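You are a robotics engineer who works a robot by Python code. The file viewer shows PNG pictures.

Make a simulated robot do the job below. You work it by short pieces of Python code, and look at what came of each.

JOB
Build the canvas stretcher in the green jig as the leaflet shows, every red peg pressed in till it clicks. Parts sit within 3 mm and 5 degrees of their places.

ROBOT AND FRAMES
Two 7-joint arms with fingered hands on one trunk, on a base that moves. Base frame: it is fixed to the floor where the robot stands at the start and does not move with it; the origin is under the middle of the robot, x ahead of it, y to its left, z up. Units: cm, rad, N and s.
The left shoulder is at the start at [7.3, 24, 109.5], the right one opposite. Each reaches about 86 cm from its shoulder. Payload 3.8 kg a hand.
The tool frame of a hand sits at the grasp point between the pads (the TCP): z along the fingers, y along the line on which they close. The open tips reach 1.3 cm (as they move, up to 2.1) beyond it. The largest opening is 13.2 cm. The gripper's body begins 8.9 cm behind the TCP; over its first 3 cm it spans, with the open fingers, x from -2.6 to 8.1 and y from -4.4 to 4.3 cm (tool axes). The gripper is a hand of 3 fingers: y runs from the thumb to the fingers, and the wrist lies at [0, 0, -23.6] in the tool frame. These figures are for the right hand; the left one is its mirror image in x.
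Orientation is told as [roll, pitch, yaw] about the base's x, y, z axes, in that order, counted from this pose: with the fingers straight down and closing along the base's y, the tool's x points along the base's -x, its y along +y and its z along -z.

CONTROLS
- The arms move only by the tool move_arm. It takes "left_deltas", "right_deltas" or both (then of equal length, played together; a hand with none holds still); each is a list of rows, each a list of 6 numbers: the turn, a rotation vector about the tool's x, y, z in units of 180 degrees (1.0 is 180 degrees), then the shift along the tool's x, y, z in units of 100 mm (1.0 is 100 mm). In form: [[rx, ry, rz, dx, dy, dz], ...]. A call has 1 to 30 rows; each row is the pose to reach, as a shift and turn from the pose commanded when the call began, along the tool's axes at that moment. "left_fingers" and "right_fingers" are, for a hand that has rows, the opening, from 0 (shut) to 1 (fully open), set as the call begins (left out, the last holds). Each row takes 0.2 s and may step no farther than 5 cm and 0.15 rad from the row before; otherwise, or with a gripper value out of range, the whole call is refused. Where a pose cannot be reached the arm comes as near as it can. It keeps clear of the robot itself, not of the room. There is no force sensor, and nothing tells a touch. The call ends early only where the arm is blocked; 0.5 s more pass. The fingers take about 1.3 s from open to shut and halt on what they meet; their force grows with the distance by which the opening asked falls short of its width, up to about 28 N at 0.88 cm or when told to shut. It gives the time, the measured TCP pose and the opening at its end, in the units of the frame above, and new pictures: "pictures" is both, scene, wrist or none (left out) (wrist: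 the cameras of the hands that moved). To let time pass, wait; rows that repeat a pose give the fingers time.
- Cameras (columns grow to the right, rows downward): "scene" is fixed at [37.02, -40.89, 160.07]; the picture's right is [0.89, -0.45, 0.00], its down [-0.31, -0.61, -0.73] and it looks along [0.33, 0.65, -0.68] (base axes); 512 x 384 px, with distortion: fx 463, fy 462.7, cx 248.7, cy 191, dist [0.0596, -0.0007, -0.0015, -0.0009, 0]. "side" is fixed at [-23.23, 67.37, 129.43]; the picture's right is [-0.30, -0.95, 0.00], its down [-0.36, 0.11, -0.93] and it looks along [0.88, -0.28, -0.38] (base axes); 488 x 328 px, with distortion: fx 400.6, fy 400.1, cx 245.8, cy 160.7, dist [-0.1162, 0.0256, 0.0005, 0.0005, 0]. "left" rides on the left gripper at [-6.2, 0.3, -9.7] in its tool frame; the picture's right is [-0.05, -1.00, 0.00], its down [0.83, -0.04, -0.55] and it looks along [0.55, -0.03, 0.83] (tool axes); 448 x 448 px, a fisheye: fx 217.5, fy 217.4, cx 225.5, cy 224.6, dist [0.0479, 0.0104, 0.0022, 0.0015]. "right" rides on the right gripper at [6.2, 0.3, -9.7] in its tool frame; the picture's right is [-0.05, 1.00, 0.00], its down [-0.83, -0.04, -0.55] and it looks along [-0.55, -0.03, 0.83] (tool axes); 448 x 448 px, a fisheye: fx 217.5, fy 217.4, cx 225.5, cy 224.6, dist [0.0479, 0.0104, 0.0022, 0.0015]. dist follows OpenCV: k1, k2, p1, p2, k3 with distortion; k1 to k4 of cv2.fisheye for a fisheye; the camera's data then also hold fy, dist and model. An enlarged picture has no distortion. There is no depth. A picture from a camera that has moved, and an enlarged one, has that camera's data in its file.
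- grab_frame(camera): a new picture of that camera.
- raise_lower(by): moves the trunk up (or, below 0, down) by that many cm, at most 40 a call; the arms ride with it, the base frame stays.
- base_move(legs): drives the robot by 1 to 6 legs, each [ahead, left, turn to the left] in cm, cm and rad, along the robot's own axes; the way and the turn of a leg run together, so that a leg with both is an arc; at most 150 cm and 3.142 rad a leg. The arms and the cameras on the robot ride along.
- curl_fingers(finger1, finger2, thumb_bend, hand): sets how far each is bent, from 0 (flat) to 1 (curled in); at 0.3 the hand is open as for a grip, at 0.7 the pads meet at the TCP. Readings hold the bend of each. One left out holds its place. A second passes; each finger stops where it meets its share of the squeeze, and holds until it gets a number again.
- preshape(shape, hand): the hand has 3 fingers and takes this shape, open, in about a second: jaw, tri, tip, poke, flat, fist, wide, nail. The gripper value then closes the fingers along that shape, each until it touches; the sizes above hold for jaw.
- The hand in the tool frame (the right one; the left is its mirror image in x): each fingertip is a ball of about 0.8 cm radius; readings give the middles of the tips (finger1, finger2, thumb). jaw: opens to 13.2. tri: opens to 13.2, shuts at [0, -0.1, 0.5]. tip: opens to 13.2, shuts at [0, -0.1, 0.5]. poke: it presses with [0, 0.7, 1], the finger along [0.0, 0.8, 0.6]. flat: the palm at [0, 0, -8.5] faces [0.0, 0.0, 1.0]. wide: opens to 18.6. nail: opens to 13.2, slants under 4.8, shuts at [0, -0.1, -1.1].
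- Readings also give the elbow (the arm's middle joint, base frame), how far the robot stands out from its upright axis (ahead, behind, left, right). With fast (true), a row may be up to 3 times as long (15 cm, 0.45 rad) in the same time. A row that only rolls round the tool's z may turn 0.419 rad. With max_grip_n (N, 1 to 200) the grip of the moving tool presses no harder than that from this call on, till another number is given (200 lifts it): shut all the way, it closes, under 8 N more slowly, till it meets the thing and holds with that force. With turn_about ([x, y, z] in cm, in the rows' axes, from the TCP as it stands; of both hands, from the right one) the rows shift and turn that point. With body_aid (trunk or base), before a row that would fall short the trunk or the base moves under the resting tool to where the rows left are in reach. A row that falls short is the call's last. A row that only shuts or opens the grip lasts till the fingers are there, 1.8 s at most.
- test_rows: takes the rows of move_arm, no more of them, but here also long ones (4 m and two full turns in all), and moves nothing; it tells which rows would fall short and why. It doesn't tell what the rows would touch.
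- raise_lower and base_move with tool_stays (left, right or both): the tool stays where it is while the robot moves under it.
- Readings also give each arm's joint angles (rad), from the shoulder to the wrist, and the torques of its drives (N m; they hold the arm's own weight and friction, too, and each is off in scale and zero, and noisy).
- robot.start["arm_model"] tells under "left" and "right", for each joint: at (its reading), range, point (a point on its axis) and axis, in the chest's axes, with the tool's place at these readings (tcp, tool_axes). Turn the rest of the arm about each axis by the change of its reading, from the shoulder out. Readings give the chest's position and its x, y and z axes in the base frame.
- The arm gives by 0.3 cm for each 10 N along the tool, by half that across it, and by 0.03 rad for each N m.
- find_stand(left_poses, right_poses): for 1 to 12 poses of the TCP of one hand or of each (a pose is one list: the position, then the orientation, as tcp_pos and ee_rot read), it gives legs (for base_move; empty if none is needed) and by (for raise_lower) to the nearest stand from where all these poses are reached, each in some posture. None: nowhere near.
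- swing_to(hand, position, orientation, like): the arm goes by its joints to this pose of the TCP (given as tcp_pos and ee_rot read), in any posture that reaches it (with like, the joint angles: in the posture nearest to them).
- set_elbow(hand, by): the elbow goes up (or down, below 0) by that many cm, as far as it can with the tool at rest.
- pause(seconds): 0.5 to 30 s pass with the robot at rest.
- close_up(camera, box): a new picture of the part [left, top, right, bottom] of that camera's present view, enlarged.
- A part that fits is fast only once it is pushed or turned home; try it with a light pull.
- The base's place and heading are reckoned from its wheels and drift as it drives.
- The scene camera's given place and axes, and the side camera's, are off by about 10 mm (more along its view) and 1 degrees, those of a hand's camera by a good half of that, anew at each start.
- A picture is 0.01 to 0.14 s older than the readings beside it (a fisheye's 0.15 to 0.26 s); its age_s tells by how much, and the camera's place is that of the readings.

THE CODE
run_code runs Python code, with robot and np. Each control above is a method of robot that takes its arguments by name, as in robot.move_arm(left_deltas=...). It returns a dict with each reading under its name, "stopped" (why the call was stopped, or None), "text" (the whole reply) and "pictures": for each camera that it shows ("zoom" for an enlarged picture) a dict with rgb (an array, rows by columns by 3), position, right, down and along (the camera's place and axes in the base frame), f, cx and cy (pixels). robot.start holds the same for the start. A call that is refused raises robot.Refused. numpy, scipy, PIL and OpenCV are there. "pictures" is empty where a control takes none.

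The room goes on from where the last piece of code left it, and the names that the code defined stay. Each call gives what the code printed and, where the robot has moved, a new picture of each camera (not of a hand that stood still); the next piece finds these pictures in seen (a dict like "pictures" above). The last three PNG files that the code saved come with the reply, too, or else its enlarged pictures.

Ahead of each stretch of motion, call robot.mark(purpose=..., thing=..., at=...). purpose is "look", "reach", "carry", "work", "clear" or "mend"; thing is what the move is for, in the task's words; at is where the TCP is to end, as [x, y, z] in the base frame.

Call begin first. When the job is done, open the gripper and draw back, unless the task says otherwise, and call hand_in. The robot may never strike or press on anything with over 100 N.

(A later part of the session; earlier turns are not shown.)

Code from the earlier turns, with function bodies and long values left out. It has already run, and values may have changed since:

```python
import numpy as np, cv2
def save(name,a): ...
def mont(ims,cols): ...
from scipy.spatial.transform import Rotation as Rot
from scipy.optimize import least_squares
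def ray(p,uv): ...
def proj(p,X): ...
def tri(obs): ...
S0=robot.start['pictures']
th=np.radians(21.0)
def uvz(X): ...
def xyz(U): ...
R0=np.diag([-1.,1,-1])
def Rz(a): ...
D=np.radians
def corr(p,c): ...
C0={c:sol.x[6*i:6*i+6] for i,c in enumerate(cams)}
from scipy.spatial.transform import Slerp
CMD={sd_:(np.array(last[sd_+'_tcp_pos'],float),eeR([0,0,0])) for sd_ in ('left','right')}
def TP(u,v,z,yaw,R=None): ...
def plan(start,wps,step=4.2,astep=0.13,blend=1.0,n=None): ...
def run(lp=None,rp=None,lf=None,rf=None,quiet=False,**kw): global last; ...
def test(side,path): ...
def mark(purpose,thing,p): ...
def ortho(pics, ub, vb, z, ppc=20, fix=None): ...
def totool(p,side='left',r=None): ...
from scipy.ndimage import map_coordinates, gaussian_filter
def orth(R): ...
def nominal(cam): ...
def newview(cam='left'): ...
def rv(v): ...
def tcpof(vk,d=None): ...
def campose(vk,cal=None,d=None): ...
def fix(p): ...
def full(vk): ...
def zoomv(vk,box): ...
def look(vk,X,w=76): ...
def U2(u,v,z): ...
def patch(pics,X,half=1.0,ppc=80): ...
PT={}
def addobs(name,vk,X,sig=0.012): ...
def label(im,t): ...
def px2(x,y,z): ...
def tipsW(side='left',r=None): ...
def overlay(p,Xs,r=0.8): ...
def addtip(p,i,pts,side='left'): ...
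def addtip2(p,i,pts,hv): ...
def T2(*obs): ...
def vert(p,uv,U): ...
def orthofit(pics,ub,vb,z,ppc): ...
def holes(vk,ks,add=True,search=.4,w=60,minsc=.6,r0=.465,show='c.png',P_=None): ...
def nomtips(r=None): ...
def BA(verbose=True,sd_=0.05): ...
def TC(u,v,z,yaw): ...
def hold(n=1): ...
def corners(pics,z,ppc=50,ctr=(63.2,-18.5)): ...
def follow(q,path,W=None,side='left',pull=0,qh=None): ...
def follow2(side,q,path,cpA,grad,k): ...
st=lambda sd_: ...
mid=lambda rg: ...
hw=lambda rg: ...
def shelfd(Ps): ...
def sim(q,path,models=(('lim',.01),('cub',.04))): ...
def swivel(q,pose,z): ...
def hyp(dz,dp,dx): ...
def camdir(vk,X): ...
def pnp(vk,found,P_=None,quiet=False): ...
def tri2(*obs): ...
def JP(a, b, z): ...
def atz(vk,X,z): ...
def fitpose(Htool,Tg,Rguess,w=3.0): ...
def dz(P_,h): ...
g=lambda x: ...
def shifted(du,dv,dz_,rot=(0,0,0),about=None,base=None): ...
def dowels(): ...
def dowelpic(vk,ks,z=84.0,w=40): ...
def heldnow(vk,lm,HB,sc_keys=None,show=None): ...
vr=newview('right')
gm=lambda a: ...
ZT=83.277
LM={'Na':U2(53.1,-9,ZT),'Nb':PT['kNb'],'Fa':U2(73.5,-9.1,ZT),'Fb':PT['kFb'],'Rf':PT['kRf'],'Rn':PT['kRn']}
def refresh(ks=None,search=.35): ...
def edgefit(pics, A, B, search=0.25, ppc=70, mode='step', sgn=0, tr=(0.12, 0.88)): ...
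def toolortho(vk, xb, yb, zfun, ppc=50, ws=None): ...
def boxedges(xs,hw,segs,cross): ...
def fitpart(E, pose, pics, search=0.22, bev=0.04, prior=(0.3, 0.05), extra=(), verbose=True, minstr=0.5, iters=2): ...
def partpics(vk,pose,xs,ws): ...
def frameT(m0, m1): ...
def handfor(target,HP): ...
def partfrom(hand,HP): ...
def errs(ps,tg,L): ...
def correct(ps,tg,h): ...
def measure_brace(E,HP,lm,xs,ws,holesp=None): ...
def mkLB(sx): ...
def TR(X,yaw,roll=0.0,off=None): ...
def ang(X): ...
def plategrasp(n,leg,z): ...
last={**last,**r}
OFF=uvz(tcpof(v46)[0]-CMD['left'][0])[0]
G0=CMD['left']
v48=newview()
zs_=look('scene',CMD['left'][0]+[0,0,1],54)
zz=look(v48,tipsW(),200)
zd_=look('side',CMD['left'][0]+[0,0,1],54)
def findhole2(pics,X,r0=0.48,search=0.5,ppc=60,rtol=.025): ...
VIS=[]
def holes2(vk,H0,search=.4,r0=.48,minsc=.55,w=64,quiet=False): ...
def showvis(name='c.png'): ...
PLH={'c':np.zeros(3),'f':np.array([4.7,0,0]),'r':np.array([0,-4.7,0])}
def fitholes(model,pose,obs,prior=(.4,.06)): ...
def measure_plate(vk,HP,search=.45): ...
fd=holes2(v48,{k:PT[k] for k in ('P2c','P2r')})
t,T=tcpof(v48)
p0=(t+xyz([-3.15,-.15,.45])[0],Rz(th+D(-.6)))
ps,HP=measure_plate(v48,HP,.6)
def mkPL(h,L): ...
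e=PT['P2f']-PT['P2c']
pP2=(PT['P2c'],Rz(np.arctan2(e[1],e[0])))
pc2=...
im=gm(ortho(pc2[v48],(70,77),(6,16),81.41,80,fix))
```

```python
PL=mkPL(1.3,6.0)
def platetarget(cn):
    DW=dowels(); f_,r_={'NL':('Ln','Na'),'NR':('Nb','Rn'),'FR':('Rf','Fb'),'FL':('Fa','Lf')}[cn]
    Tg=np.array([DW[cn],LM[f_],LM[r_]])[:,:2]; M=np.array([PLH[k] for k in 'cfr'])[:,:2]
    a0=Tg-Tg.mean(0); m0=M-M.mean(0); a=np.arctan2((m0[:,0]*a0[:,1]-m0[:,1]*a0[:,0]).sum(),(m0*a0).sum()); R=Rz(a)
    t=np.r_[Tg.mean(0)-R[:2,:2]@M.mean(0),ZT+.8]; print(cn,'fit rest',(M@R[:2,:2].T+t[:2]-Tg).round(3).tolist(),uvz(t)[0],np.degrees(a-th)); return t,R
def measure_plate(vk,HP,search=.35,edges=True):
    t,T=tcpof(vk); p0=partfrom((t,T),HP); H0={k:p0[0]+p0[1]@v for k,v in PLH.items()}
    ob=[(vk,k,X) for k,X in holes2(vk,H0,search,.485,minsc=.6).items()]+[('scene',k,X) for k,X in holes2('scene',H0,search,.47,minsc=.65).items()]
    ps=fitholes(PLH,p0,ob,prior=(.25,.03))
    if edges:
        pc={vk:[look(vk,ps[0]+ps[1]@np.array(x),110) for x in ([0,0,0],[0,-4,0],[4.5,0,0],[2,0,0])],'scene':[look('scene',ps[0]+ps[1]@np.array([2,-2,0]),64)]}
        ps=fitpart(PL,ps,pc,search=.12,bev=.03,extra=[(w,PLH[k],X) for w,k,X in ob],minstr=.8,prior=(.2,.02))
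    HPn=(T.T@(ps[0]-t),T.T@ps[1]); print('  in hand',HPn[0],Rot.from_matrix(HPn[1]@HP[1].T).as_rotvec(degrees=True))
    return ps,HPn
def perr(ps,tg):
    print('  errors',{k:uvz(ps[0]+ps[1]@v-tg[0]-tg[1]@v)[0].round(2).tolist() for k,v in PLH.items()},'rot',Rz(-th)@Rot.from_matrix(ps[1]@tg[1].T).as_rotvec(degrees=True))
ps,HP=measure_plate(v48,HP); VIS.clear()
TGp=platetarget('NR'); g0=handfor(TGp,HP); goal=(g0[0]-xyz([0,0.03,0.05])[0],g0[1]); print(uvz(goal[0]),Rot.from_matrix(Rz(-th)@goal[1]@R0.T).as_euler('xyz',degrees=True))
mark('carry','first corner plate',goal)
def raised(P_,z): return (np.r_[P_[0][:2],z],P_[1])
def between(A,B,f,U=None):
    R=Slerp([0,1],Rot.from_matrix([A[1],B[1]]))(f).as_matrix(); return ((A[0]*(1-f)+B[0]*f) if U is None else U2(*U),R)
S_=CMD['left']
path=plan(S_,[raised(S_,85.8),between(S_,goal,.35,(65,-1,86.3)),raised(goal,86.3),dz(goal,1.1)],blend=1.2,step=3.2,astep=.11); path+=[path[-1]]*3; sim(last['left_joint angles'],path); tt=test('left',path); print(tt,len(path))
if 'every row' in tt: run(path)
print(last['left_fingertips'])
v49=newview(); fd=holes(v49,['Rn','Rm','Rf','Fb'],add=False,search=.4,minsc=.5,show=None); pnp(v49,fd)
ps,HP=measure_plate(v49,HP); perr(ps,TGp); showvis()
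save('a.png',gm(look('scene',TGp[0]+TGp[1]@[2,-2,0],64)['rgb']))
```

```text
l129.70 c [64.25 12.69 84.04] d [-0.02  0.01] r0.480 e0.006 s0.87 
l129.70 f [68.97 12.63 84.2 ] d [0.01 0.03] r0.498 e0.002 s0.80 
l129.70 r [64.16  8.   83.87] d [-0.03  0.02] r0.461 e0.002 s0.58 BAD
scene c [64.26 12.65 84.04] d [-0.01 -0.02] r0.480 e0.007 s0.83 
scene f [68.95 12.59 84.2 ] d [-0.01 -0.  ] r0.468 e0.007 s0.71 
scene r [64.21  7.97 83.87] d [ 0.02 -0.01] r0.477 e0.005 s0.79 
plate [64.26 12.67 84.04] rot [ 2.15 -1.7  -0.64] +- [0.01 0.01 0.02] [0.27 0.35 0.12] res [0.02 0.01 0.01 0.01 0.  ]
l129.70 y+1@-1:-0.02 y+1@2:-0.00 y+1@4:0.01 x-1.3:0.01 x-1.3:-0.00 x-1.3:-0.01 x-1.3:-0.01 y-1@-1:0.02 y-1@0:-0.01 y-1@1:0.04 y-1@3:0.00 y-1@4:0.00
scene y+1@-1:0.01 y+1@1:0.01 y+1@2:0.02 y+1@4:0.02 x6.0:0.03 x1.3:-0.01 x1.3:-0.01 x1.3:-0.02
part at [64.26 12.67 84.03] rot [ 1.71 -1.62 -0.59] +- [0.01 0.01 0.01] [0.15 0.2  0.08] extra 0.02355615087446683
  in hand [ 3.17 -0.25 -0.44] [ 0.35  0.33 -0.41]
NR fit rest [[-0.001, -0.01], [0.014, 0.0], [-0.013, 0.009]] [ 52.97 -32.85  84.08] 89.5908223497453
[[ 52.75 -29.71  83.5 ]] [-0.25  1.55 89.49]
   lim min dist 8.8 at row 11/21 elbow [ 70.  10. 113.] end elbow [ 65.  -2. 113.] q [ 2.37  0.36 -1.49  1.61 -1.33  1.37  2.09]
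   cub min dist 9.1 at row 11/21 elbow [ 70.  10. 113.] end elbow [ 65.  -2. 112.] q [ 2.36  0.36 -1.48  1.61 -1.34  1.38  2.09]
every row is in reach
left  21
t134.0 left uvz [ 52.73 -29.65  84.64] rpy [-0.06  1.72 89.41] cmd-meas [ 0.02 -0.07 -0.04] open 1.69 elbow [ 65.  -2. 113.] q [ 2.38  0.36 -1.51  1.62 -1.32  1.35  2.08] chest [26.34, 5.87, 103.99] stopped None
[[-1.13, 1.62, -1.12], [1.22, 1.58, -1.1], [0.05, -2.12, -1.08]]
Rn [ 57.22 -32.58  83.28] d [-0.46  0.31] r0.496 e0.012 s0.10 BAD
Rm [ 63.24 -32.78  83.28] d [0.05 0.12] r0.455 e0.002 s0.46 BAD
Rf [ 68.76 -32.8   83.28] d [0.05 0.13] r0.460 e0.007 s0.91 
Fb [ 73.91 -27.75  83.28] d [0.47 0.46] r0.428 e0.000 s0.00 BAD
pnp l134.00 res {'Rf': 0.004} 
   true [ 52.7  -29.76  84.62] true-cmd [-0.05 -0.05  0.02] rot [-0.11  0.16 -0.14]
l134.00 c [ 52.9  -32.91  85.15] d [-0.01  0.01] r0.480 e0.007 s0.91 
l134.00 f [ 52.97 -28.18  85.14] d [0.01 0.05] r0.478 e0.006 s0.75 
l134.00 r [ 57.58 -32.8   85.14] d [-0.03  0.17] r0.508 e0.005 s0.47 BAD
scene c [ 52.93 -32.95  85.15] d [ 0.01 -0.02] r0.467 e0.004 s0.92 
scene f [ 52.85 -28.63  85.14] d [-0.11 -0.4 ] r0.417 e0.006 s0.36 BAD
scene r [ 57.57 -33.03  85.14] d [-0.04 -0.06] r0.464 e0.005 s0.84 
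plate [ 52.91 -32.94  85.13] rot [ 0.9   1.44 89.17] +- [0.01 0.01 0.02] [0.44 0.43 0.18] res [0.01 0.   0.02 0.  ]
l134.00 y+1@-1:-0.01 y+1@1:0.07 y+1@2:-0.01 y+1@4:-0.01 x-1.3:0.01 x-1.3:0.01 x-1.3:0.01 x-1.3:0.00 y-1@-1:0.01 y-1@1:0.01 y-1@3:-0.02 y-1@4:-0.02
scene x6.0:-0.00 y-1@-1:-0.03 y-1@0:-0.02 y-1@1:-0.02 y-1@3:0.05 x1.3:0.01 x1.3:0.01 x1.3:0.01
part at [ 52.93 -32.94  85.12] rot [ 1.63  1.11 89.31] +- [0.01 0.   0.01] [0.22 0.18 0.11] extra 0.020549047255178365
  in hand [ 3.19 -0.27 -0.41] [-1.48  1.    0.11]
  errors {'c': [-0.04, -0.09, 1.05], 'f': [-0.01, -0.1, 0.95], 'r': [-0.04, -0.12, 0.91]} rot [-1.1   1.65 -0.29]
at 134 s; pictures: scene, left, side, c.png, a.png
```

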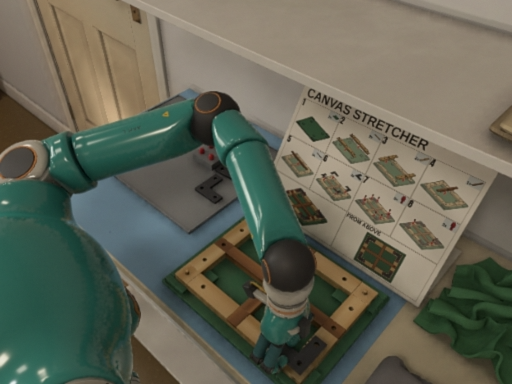

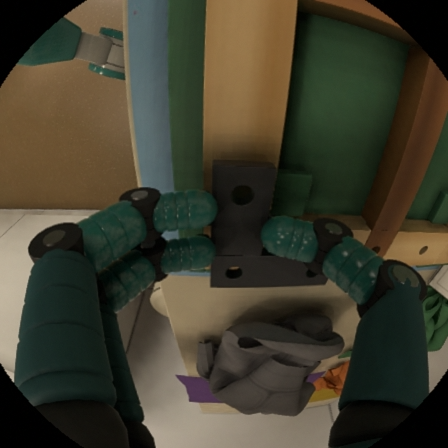

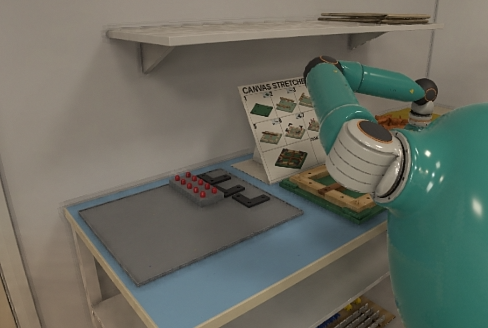

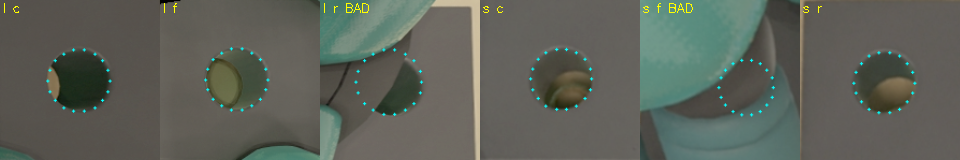

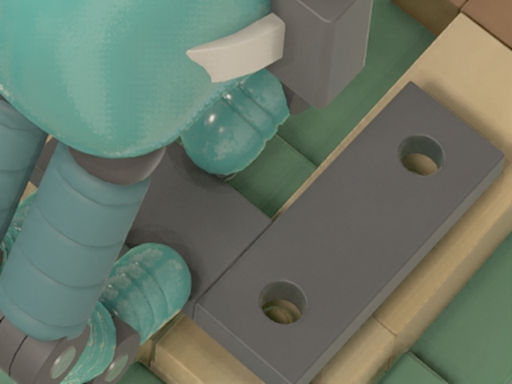

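```python
def partial(ps,tg,h,ft=.8):
    e=Rot.from_matrix(tg[1]@ps[1].T).as_rotvec(); e[:2]*=ft; Q=rv(e); p,R=CMD['left']; return (tg[0]+[0,0,h]+Q@(p-ps[0]),Q@R)
mark('work','first corner plate',partial(ps,TGp,0))
A_=partial(ps,TGp,1.0)
run([A_,A_,dz(A_,-.15),dz(A_,-.35),dz(A_,-.6),dz(A_,-.85),dz(A_,-1.05),dz(A_,-1.08)])
v50=newview(); fd=holes(v50,['Rm','Rf'],add=False,search=.4,minsc=.5,show=None); pnp(v50,fd)
ps,HP=measure_plate(v50,HP); perr(ps,TGp); showvis()
save('a.png',gm(look('scene',TGp[0]+TGp[1]@[2,-2,0],64)['rgb']))
```

```text
t135.9 left uvz [ 52.77 -29.63  83.6 ] rpy [-1.43  0.57 89.7 ] cmd-meas [ 0.01  0.02 -0.08] open 1.7 elbow [ 65.  -3. 113.] q [ 2.38  0.34 -1.53  1.61 -1.33  1.35  2.1 ] chest [26.32, 5.87, 103.99] stopped None
Rm [ 62.82 -32.87  83.28] d [-0.36  0.03] r0.435 e0.011 s0.17 BAD
Rf [ 68.78 -32.97  83.28] d [ 0.07 -0.04] r0.459 e0.007 s0.76 
pnp l135.90 res {'Rf': 0.002} 
   true [ 52.77 -29.63  83.56] true-cmd [-0.01 -0.01  0.03] rot [ 0.07  0.11 -0.07]
l135.90 c [ 53.   -32.84  84.  ] d [-0.02 -0.03] r0.477 e0.003 s0.89 
l135.90 f [ 53.02 -28.09  84.  ] d [-0.03  0.02] r0.500 e0.006 s0.74 
l135.90 r [ 57.83 -32.92  83.98] d [ 0.12 -0.08] r0.526 e0.007 s0.59 BAD
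scene c [ 53.01 -32.74  84.  ] d [-0.01  0.07] r0.461 e0.008 s0.77 
scene f [ 52.65 -28.47  84.  ] d [-0.4  -0.35] r0.465 e0.013 s0.22 BAD
scene r [ 57.75 -32.76  83.98] d [0.04 0.07] r0.477 e0.005 s0.88 
plate [ 52.98 -32.76  84.07] rot [-0.55  0.24 89.61] +- [0.01 0.01 0.02] [0.41 0.43 0.16] res [0.01 0.   0.01 0.01]
l135.90 y+1@-1:0.01 y+1@1:0.06 y+1@2:0.01 y+1@4:0.00 x-1.3:0.00 x-1.3:-0.00 x-1.3:0.00 x-1.3:0.00 y-1@-1:0.00 y-1@1:0.00 y-1@3:-0.04 y-1@4:-0.00
scene y-1@-1:-0.06 y-1@0:-0.05 y-1@1:0.01 y-1@3:0.06 x1.3:0.01 x1.3:0.01 x1.3:0.01
part at [ 52.99 -32.77  84.06] rot [-0.68  0.48 89.6 ] +- [0.01 0.01 0.01] [0.24 0.14 0.09] extra 0.012682736196431676
  in hand [ 3.15 -0.24 -0.47] [0.96 0.43 0.05]
  errors {'c': [0.02, 0.07, -0.01], 'f': [0.02, 0.07, -0.05], 'r': [0.02, 0.07, 0.04]} rot [-0.48 -0.67  0.02]
at 136 s; pictures: scene, left, side, c.png, a.png
```

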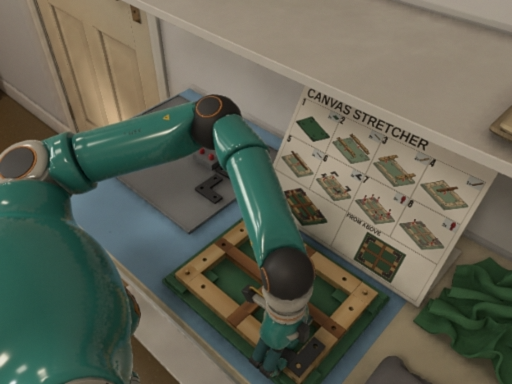

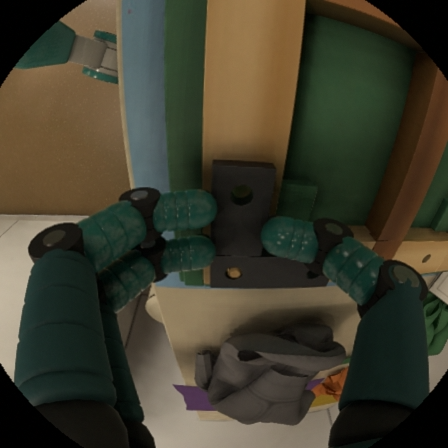

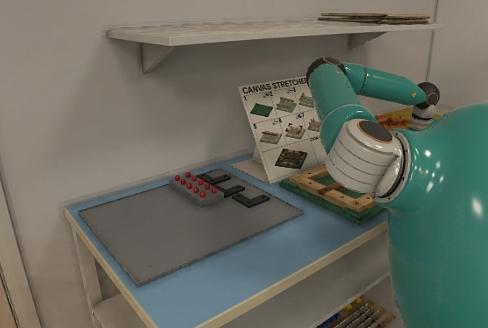

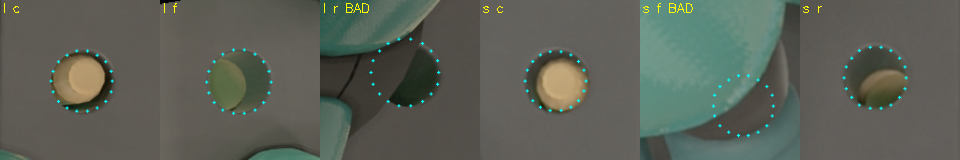

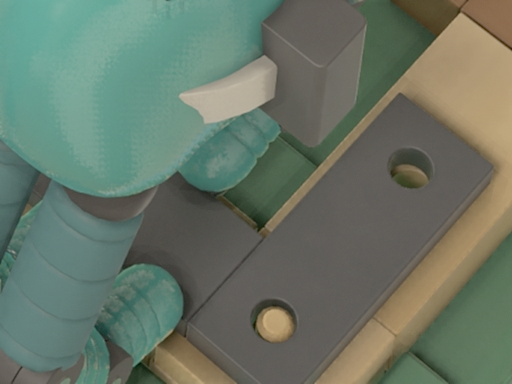

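```python
def to_plate(n,leg='r',lift=3.0):
    global OFF
    S_=CMD['left']; OFF=np.array([0.05,0.03,0.05]); X,yw=plategrasp(n,leg,82.0); Gp=TR(X,yw,1.0)
    mark('reach','corner plate %d'%n,dz(Gp,-1.5))
    U=uvz(X)[0]; Us=uvz(S_[0])[0]
    wp=[raised(S_,86.2)]
    if Us[0]<62: wp.append(between(S_,Gp,.6,(66,-3,86)))
    wp+=[raised(Gp,85.0),Gp]
    path=plan(S_,wp,blend=1.3); path+=[path[-1]]*2; sim(last['left_joint angles'],path); tt=test('left',path); print(tt,len(path))
    if 'every row' in tt: run(path)
    else: raise RuntimeError('reach')
def check_plate(cn,tg):
    H0={k:tg[0]+tg[1]@v for k,v in PLH.items()}; f=holes2('scene',H0,.3,.47,minsc=.6)
    for k,X in f.items(): LM[cn+k]=X; PT[cn+k]=X
    return f
A_=shifted(-.01,-.04,0); run([A_,A_],quiet=True)
mark('clear','first corner plate',dz(A_,2.5))
run([A_,A_],lf=0.28,quiet=True)
to_plate(2)
check_plate('NR',TGp)
v51=newview(); fd=holes2(v51,{k:PT[k] for k in ('P2c','P2r','P2f','P3c','P3r','P3f')},.35,.485); pnp(v51,fd); showvis(); print(last['left_fingertips'])
```

```text
lim min dist 7.3 at row 4/16 elbow [ 70.  12. 115.] end elbow [ 63.  37. 112.] q [ 2.05  1.65 -1.58  2.15 -1.41  1.35  1.29]
   cub min dist 7.4 at row 4/16 elbow [ 70.  12. 115.] end elbow [ 63.  37. 112.] q [ 2.01  1.65 -1.53  2.15 -1.42  1.36  1.29]
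every row is in reach
left  16
t141.3 left uvz [73.31 10.32 82.1 ] rpy [ 1.15 -0.06 90.1 ] cmd-meas [-0.05 -0.09 -0.15] open 3.63 elbow [ 63.  37. 112.] q [ 2.08  1.66 -1.6   2.15 -1.41  1.35  1.28] chest [26.37, 5.77, 103.95] stopped None
scene c [ 53.03 -32.77  84.08] d [0.06 0.08] r0.475 e0.006 s0.76 
scene f [ 53.06 -28.07  84.08] d [0.06 0.08] r0.475 e0.003 s0.89 
scene r [ 57.74 -32.8   84.08] d [0.08 0.08] r0.475 e0.002 s0.89 
l141.30 P2c [73.34 13.44 81.41] d [ 0.03 -0.03] r0.481 e0.003 s0.95 
l141.30 P2r [73.33  8.69 81.41] d [ 0.02 -0.08] r0.477 e0.003 s0.99 
l141.30 P2f [78.09 13.45 81.41] d [ 0.07 -0.02] r0.475 e0.004 s0.97 
l141.30 P3c [81.87 14.86 81.41] d [ 0.1  -0.03] r0.472 e0.004 s0.98 
l141.30 P3r [82.31 10.12 81.41] d [ 0.1  -0.08] r0.471 e0.004 s0.98 
pnp l141.30 res {'P2c': 0.004, 'P2r': 0.003, 'P2f': 0.015, 'P3c': 0.003, 'P3r': 0.014} 
   true [73.29 10.33 82.01] true-cmd [0.03 0.09 0.06] rot [0.06 0.1  0.13]
[[-1.11, 2.58, -1.1], [1.1, 2.5, -1.13], [0.03, -2.81, -1.09]]
at 141 s; pictures: scene, left, side, c.png
```

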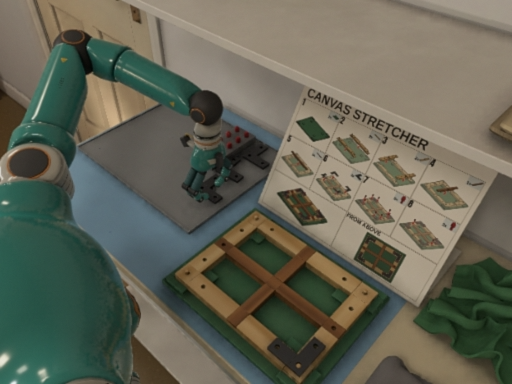

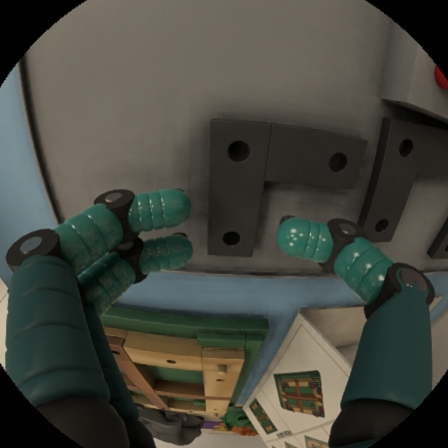

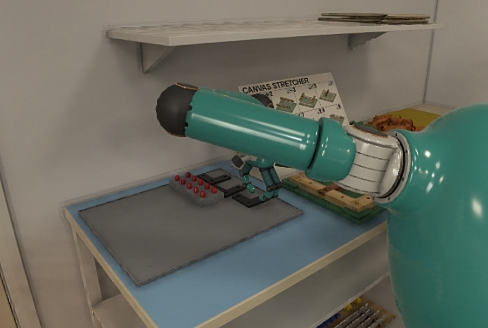

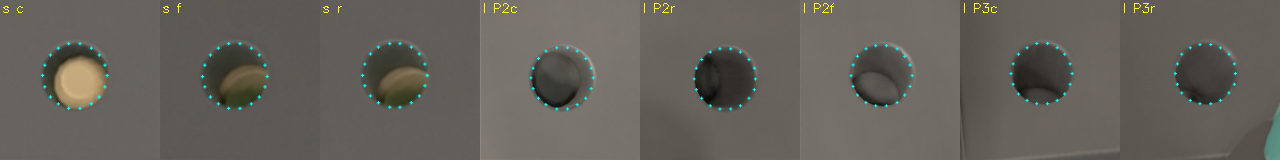

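```python
def grip_plate(n,vk,leg='r'):
    global OFF
    OFF=uvz(tcpof(vk)[0]-CMD['left'][0])[0]; OFF[2]=.07
    X,yw=plategrasp(n,leg,80.45); Gp=TR(X,yw,1.0); Gp=(Gp[0]+Gp[1]@[0,.12,0],Gp[1])
    run(plan(CMD['left'],[Gp],n=4),quiet=True)
    run(hold(5),lf=0,max_grip_n=8); print(last['left_fingertips'])
    if not 1.6<last['left_opening']<2.6: raise RuntimeError('grip')
    mark('carry','corner plate %d'%n,dz(Gp,3.2))
    run([dz(Gp,.4),dz(Gp,1.2),dz(Gp,2.0),dz(Gp,2.8),dz(Gp,3.2)]); print(last['left_fingertips'])
    e=PT['P%df'%n]-PT['P%dc'%n]; vk=newview(); t,T=tcpof(vk)
    c=PT['P%dc'%n]+[0,0,2.62]; return vk,(T.T@(c-t),T.T@Rz(np.arctan2(e[1],e[0])))
v52,HP=grip_plate(2,v51)
fd=holes2(v52,{k:PT[k] for k in ('P3c','P3r','P3f','P4r')},.35,.485,minsc=.75); pnp(v52,fd)
ps,HP=measure_plate(v52,HP,.5); showvis()
save('a.png',mont([gm(look(k,CMD['left'][0]+[0,0,.5],54)['rgb']) for k in ('scene','side')],2))
```

```text
t144.5 left uvz [73.11 10.39 80.49] rpy [ 1.2  -0.11 90.21] cmd-meas [ 0.05 -0.22 -0.11] open 2.06 elbow [ 63.  37. 112.] q [ 2.04  1.64 -1.61  2.15 -1.44  1.31  1.3 ] chest [26.38, 5.77, 103.94] stopped None
[[-1.26, 1.69, -1.13], [1.18, 1.67, -1.12], [0.04, -2.02, -1.19]]
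t146.0 left uvz [73.07 10.1  83.6 ] rpy [ 1.2  -0.11 90.21] cmd-meas [ 0.08  0.07 -0.02] open 1.99 elbow [ 63.  37. 113.] q [ 2.13  1.66 -1.61  2.15 -1.38  1.38  1.28] chest [26.39, 5.82, 103.91] stopped None
[[-1.26, 1.69, -1.13], [1.18, 1.67, -1.12], [0.04, -2.02, -1.19]]
l146.00 P3c [81.61 14.84 81.41] d [-0.17 -0.04] r0.466 e0.003 s0.95 
l146.00 P3r [82.04 10.18 81.41] d [-0.17 -0.03] r0.464 e0.005 s0.92 
l146.00 P3f [86.26 15.28 81.41] d [-0.2  -0.04] r0.458 e0.004 s0.96 
l146.00 P4r [90.3   8.78 81.41] d [-0.25 -0.  ] r0.454 e0.006 s0.91 
pnp l146.00 res {'P3c': 0.005, 'P3r': 0.004, 'P3f': 0.006, 'P4r': 0.007} 
   true [73.2  10.16 83.63] true-cmd [ 0.04 -0.02  0.05] rot [0.06 0.08 0.15]
l146.00 c [73.47 13.25 84.06] d [ 0.03 -0.27] r0.498 e0.004 s0.25 BAD
l146.00 f [78.36 13.31 84.07] d [ 0.23 -0.21] r0.495 e0.006 s0.74 
l146.00 r [73.49  8.2  84.06] d [ 0.05 -0.63] r0.484 e0.004 s0.32 BAD
scene c [73.7  13.71 84.06] d [0.26 0.19] r0.451 e0.010 s0.39 BAD
scene f [78.36 13.66 84.07] d [0.23 0.14] r0.456 e0.004 s0.95 
scene r [73.82  9.12 84.06] d [0.39 0.29] r0.462 e0.006 s0.91 
plate [73.44 13.39 84.42] rot [-1.96  0.58  0.09] +- [0.01 0.02 0.11] [0.76 1.65 0.15] res [0.01 0.01 0.  ]
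l146.00 x-1.3:-0.00 x-1.3:-0.00 x-1.3:-0.00 x-1.3:-0.00 x6.0:-0.01 x6.0:-0.01 y-1@-1:-0.02 y-1@0:-0.00 y-1@1:-0.01 y-1@3:0.00 y-1@4:0.02 x1.3:0.00 x1.3:0.00 x1.3:-0.01
scene y+1@2:0.00 x6.0:0.03 x6.0:-0.01 x1.3:0.00 x1.3:-0.00
part at [73.42 13.37 84.42] rot [-2.41  0.21  0.18] +- [0.   0.01 0.02] [0.16 0.38 0.09] extra 0.021610764178707498
  in hand [-3.21 -0.22 -0.79] [-0.34  2.36 -0.17]
at 146 s; pictures: scene, left, side, c.png, a.png
```

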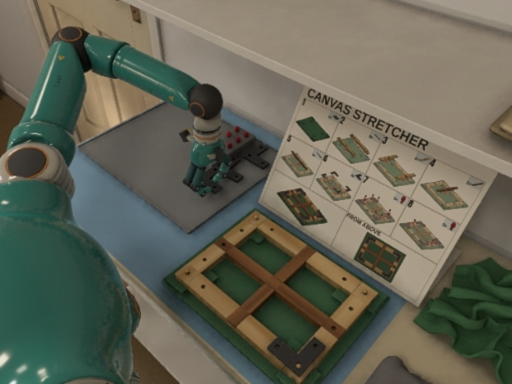

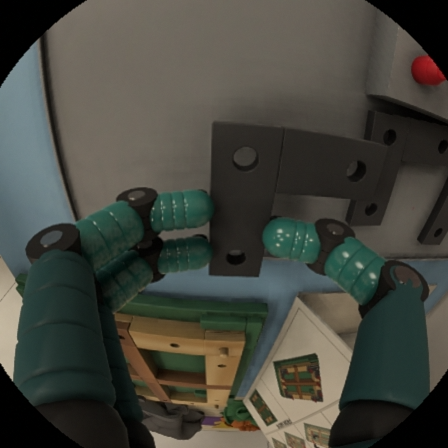

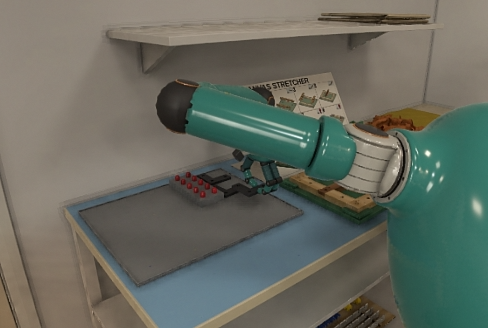

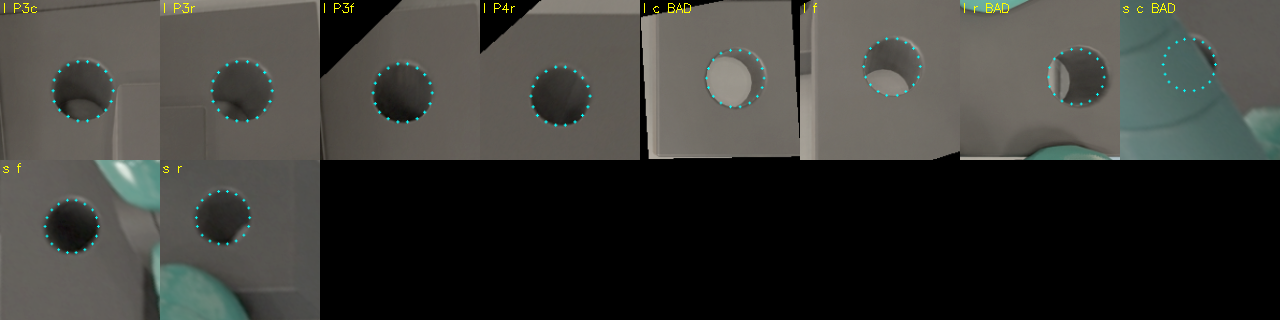

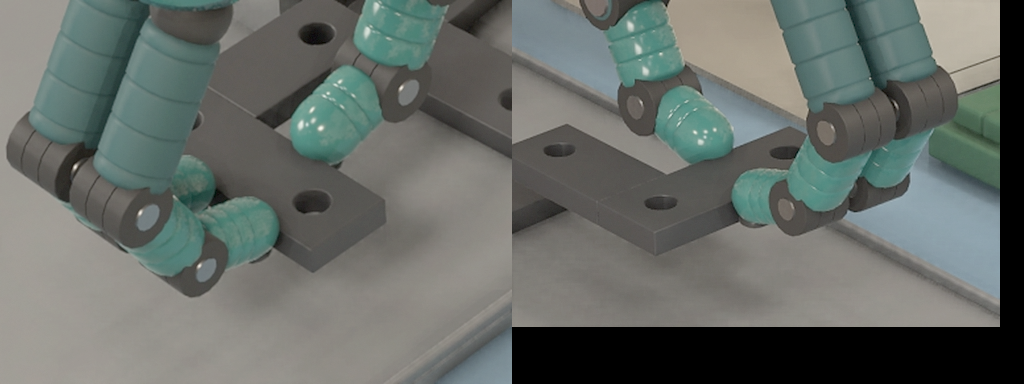

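```python
q=totool(full(v52)); 
for uvp,x in (((405,274),-1.1),((436,285),-1.1),((52,238),-2.25),((26,250),-2.25),((135,196),-2.25)):
    d=ray(q,uvp)[0]; print(q['position']+d*(x-q['position'][0])/d[0])
for a,b in (((261,203),(270,183)),((306,86),(238,87))): print(uvz(tri([(corr(S0['scene'],C0['scene']),a),(corr(S0['side'],C0['side']),b)])[0]))
TGp=platetarget('FR'); g0=handfor(TGp,HP); goal=(g0[0]-xyz([0,0.03,0.05])[0],g0[1]); print(uvz(goal[0]),Rot.from_matrix(Rz(-th)@goal[1]@R0.T).as_euler('xyz',degrees=True))
S_=CMD['left']
path=plan(S_,[raised(TC(73,9,85.6,85),85.6),TC(68,-9,86,0),raised(goal,86.0),dz(goal,1.3)],blend=1.2,step=3.2,astep=.135); path+=[path[-1]]*3; sim(last['left_joint angles'],path); tt=test('left',path); print(tt,len(path))
```

```text
[-1.1  -5.98 -4.7 ]
[-1.1  -7.18 -5.37]
[-2.25  5.24 -4.81]
[-2.25  5.78 -5.41]
[-2.25  3.54 -2.2 ]
[[80.46 -0.44 80.3 ]]
[[ 94.72  -0.18 106.24]]
FR fit rest [[0.0, -0.011], [0.011, 0.019], [-0.011, -0.008]] [ 73.42 -32.92  84.08] -180.04625712723666
[[ 73.65 -29.78  83.1 ]] [  0.86  -2.47 -90.04]
   lim min dist 9.9 at row 8/29 elbow [ 69.  26. 112.] end elbow [ 68.   1. 108.] q [ 2.19  0.43 -1.4   1.08 -1.45  1.51 -1.66]
   cub min dist 10.2 at row 4/29 elbow [ 66.  32. 113.] end elbow [ 68.   1. 108.] q [ 2.19  0.43 -1.41  1.08 -1.44  1.51 -1.66]
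left hand would fall short: row 26, 27, 28, 29, 30 (row 26: joint 3, 7 at its end (1 is at the shoulder); short by 0.2 cm and 1.117 rad; another posture of the arm reaches the last pose; with body_aid the robot looks for a place from which the rows are in reach)
left  29
at 146 s; pictures: scene, side
```

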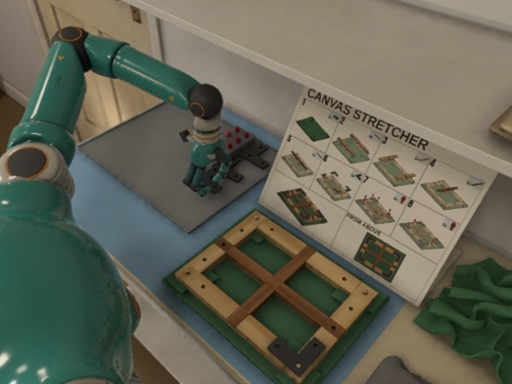

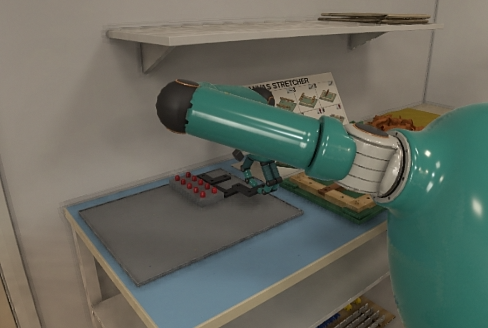

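```python
def rows(start,path):
    out=[];prev=np.zeros(3)
    for p,R in path:
        r=Rot.from_matrix(start[1].T@R).as_rotvec(); n=np.linalg.norm(r)
        if n>1e-6:
            r2=r-2*np.pi*r/n
            if np.linalg.norm(r2-prev)<np.linalg.norm(r-prev): r=r2
        prev=r; out.append(list(map(float,np.r_[r/np.pi,start[1].T@(p-start[0])/10])))
    return out
tt=test('left',path); print(tt)
mark('carry','second corner plate',goal)
if 'every row' in tt:
    run(path); print(last['left_fingertips'])
    v53=newview(); fd=holes(v53,['Rf','Fa','Lf','Lm','Ln','Na'],add=False,search=.4,minsc=.5,show=None); pnp(v53,fd)
    ps,HP=measure_plate(v53,HP,.5); perr(ps,TGp); showvis()
    save('a.png',gm(look('scene',TGp[0]+TGp[1]@[2,-2,0],64)['rgb']))
```

```text
every row is in reach
left 
t151.8 left uvz [ 73.53 -29.77  84.49] rpy [  1.09  -2.75 -90.16] cmd-meas [ 0.13 -0.01 -0.09] open 0.0 elbow [ 68.   1. 108.] q [ 2.21  0.44 -1.41  1.09 -1.44  1.5  -1.66] chest [26.42, 5.81, 103.72] stopped None
[[-1.2, 0.27, -1.23], [1.27, 0.18, -1.19], [0.02, -0.57, -1.29]]
Rf [ 68.49 -32.91  83.28] d [-0.22  0.02] r0.478 e0.004 s0.94 
Fa [73.37 -9.25 83.28] d [-0.13 -0.04] r0.464 e0.004 s0.83 
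Lf [68.69 -4.56 83.28] d [-0.11 -0.05] r0.467 e0.005 s0.83 
Lm [63.13 -4.49 83.28] d [-0.11 -0.01] r0.479 e0.004 s0.66 
Ln [57.7  -4.47 83.28] d [-0.08 -0.01] r0.481 e0.002 s0.70 
Na [53.38 -9.38 83.28] d [ 0.33 -0.24] r0.461 e0.012 s0.24 BAD
pnp l151.80 res {'Rf': 0.004, 'Fa': 0.005, 'Lf': 0.002, 'Lm': 0.009, 'Ln': 0.009} 
   true [ 73.71 -29.76  84.46] true-cmd [0.06 0.01 0.06] rot [-0.17 -0.23  0.04]
l151.80 c [ 73.57 -33.28  85.4 ] d [ 0.09 -0.34] r0.439 e0.009 s0.22 BAD
l151.80 f [ 68.25 -32.39  85.38] d [-0.53  0.55] r0.495 e0.010 s0.10 BAD
l151.80 r [ 73.75 -28.01  85.38] d [0.27 0.23] r0.476 e0.009 s0.34 BAD
scene c [ 74.05 -32.4   85.4 ] d [0.57 0.54] r0.403 e0.008 s0.23 BAD
scene f [ 68.28 -33.52  85.38] d [-0.5  -0.58] r0.508 e0.011 s0.10 BAD
scene r [ 73.6  -28.48  85.38] d [ 0.12 -0.25] r0.432 e0.012 s0.23 BAD
plate [ 73.48 -32.94  85.4 ] rot [  0.17   0.24 180.  ] +- [0.25 0.25 0.25] [1.72 1.72 1.72] res []
l151.80 x-1.3:0.00 x-1.3:-0.04 x-1.3:0.02 y-1@-1:0.00 x1.3:-0.00 x1.3:-0.09 x1.3:0.01
scene x-1.3:-0.00 y-1@1:0.00 y-1@3:-0.00 y-1@4:-0.00
part at [ 73.45 -32.98  85.38] rot [   2.05   -0.45 -179.92] +- [0.02 0.03 0.03] [0.29 0.86 0.27] extra 
  in hand [-3.26 -0.25 -0.77] [ 0.68 -1.89 -0.15]
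  errors {'c': [0.02, -0.06, 1.3], 'f': [0.02, -0.07, 1.34], 'r': [0.01, -0.07, 1.13]} rot [-2.05  0.45  0.13]
at 152 s; pictures: scene, left, side, c.png, a.png
```

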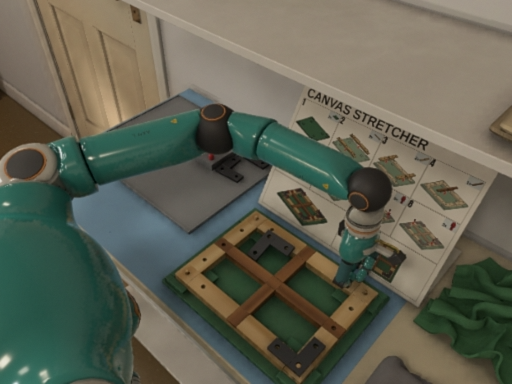

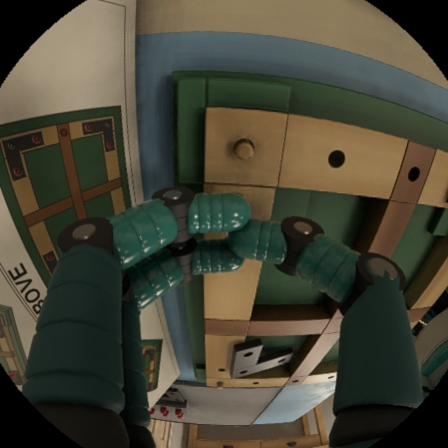

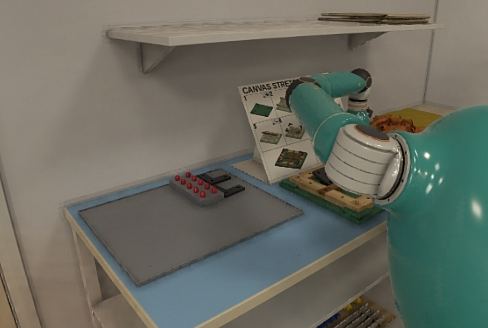

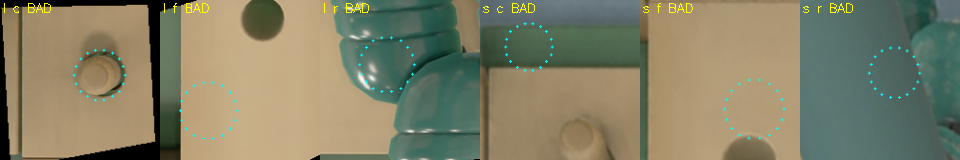

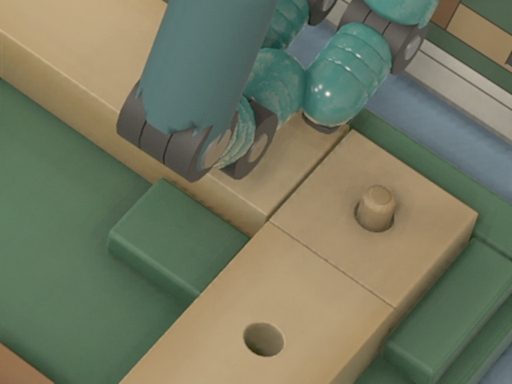

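```python
Xc=U2(68,-10,82.6)
a=look('scene',Xc,70); b=look(v53,Xc,76); c_=look('side',Xc,50); d_=look(vr,Xc,50)
save('a.png',mont([gm(p['rgb']) for p in (a,b,c_,d_)],2)); PDR=dict(s=a,l=b,d=c_,r=d_)
refresh(['Na','Nb','Fa','Lf','Ln','Lm','Rm','Rf'][0:1]+['Fa','Lf','Ln','Lm','Rm','Rf'])
```

```text
Na [53.06 -9.12 83.28] d [0.   0.02] r0.468 e0.002 s0.91 
Fa [73.5  -9.2  83.28] d [0. 0.] r0.468 e0.003 s0.81 
Lf [68.79 -4.51 83.28] d [0. 0.] r0.465 e0.003 s0.89 
Ln [57.78 -4.46 83.28] d [0. 0.] r0.468 e0.003 s0.90 
Lm [63.24 -4.46 83.28] d [0.   0.01] r0.464 e0.003 s0.85 
Rm [ 63.19 -32.9   83.28] d [-0. -0.] r0.465 e0.003 s0.80 
Rf [ 68.7  -32.93  83.28] d [-0.  0.] r0.466 e0.003 s0.91
at 152 s; pictures: a.png
```

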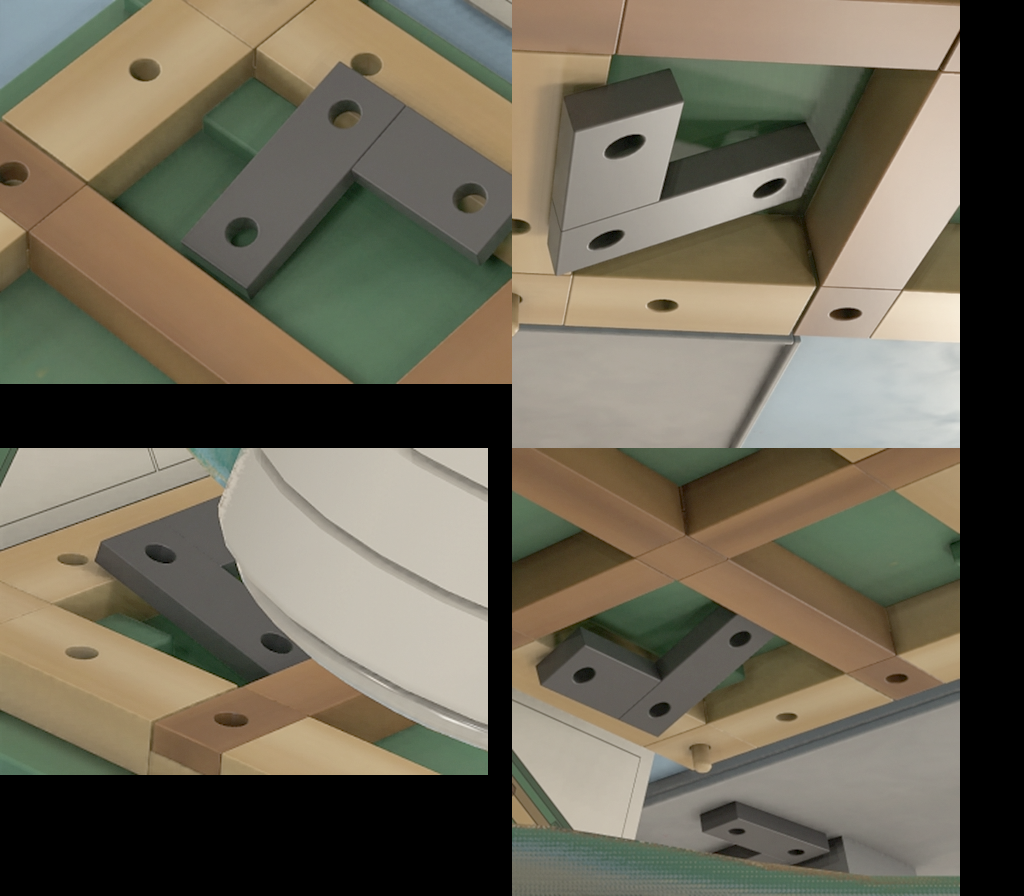

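```python
pts={'c':((345,114),(606-512,239)),'r':((241,233),(769-512,188)),'f':((470,197),(624-512,146))}
X3={k:tri([(fix(a),u1),(fix(b),u2)]) for k,(u1,u2) in pts.items()}
for k,(X,e) in X3.items(): print(k,uvz(X)[0],e)
ex=(X3['f'][0]-X3['c'][0]); ey=-(X3['r'][0]-X3['c'][0]); ex/=np.linalg.norm(ex); ey/=np.linalg.norm(ey)
p0=(X3['c'][0],orth(np.c_[ex,ey,np.cross(ex,ey)]))
ob=[(p['view'],k,fix(p)['position']+ray(fix(p),u)[0]*20) for k,us in pts.items() for p,u in zip((a,b),us)]
ps=fitholes(PLH,p0,ob)
pc={'scene':[look('scene',ps[0]+ps[1]@np.array([2,-2,0]),70)],v53:[b]}
psD=fitpart(PL,ps,pc,search=.12,bev=.03,extra=[(w,PLH[k],X) for w,k,X in ob],minstr=.8,prior=(.2,.02))
print('normal',uvz(psD[1][:,2]))
for nm,x in (('outer corner',[-1.3,1.3,-.8]),('f end outer',[6,1.3,-.8]),('f end inner',[6,-1.3,-.8]),('r end',[1.3,-6,-.8]),('r end2',[-1.3,-6,-.8])): print(nm,uvz(psD[0]+psD[1]@np.array(x)))
```

```text
c [ 71.13 -10.4   83.95] [0.01 0.01]
r [ 66.6  -10.44  82.61] [0.02 0.02]
f [ 71.2  -15.1   83.98] [0.01 0.01]
plate [ 71.13 -10.4   83.94] rot [ 16.22  -0.42 -89.18] +- [0.01 0.01 0.01] [0.26 0.18 0.15] res [0.01 0.01 0.04 0.01 0.02 0.01]
scene y+1@-1:-0.00 y+1@1:-0.01 y+1@2:-0.00 y+1@4:-0.00 x-1.3:-0.02 x-1.3:-0.02 x-1.3:-0.01 x-1.3:0.00
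l151.80 x-1.3:0.00 x-1.3:0.00 x-1.3:-0.00 x-1.3:-0.00 y-1@-1:0.01 y-1@0:0.00 y-1@1:-0.00 y-1@3:0.00 y-1@4:0.00
part at [ 71.13 -10.39  83.95] rot [ 16.34  -0.27 -89.25] +- [0.01 0.01 0.01] [0.12 0.09 0.08] extra 0.033292568871985395
normal [[-0.28  0.    0.96]]
outer corner [[72.59 -9.08 83.54]]
f end outer [[ 72.69 -16.38  83.57]]
f end inner [[ 70.19 -16.41  82.84]]
r end [[ 65.62 -11.78  81.5 ]]
r end2 [[65.59 -9.18 81.49]]
at 152 s; pictures: 1028_zoom.png
```

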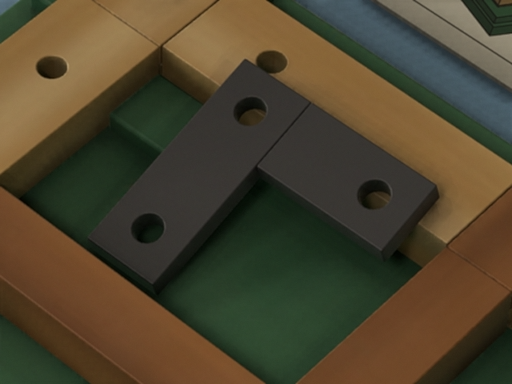

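```python
GX=2.55
HPD=(np.array([GX,-.2,-.62]),np.array([[-1.,0,0],[0,1,0],[0,0,-1]]))   # leg f, corner away from the camera
Gt=handfor(psD,HPD); print(uvz(Gt[0]),Rot.from_matrix(Rz(-th)@Gt[1]@R0.T).as_euler('xyz',degrees=True))
OFF=np.array([.05,.02,.06]); Gp=(Gt[0]-xyz(OFF)[0],Gt[1]); nrm=psD[1][:,2]
pre=(Gp[0]+1.6*nrm,Gp[1]); S_=CMD['left']
mark('mend','fallen corner plate',Gt)
path=plan(S_,[raised(S_,85.3),(Gp[0]+2.9*nrm,Gp[1]),pre],blend=1.0,step=3.2); path+=[path[-1]]*2; sim(last['left_joint angles'],path); tt=test('left',path); print(tt,len(path))
if 'every row' in tt:
    run(path,lf=0.275); print(last['left_fingertips'])
    v54=newview(); fd=holes(v54,['Fa','Lf','Lm','Ln'],add=False,search=.4,minsc=.5,show=None); pnp(v54,fd)
    save('a.png',mont([gm(look('scene',Gt[0],64)['rgb']),gm(look(v54,Gt[0],200)['rgb'])],2))
    t,T=tcpof(v54); print('plate in hand',T.T@(psD[0]-t),Rot.from_matrix(T.T@psD[1]@HPD[1].T).as_rotvec(degrees=True))
```

```text
[[ 71.53 -12.94  83.42]] [ 16.34  -0.27 -89.25]
   lim min dist 9.6 at row 5/10 elbow [ 71.  15. 112.] end elbow [ 71.  16. 112.] q [ 2.23  0.94 -1.5   2.01 -1.65  1.49 -1.2 ]
   cub min dist 9.5 at row 5/10 elbow [ 71.  15. 113.] end elbow [ 71.  16. 112.] q [ 2.23  0.94 -1.51  2.01 -1.65  1.49 -1.2 ]
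every row is in reach
left  10
t153.9 left uvz [ 70.93 -12.9   84.99] rpy [ 16.21  -0.17 -89.35] cmd-meas [ 0.11 -0.06 -0.09] open 3.63 elbow [ 71.  16. 112.] q [ 2.21  0.94 -1.49  2.01 -1.66  1.5  -1.2 ] chest [26.29, 5.74, 104.19] stopped None
[[-1.12, 2.6, -1.06], [1.2, 2.6, -1.05], [-0.02, -2.76, -1.24]]
Fa [73.36 -9.24 83.28] d [-0.13 -0.04] r0.473 e0.005 s0.75 
Lf [68.66 -4.52 83.28] d [-0.14 -0.01] r0.473 e0.005 s0.92 
Lm [63.07 -4.45 83.28] d [-0.17  0.01] r0.493 e0.004 s0.71 
Ln [57.44 -4.83 83.28] d [-0.34 -0.36] r0.462 e0.013 s0.30 BAD
pnp l153.90 res {'Fa': 0.002, 'Lf': 0.005, 'Lm': 0.006} 
   true [ 71.07 -12.85  84.97] true-cmd [0.03 0.11 0.07] rot [ 0.06  0.04 -0.08]
plate in hand [ 2.46 -0.19  1.  ] [-0.04 -0.03 -0.09]
at 154 s; pictures: scene, left, side, a.png
```

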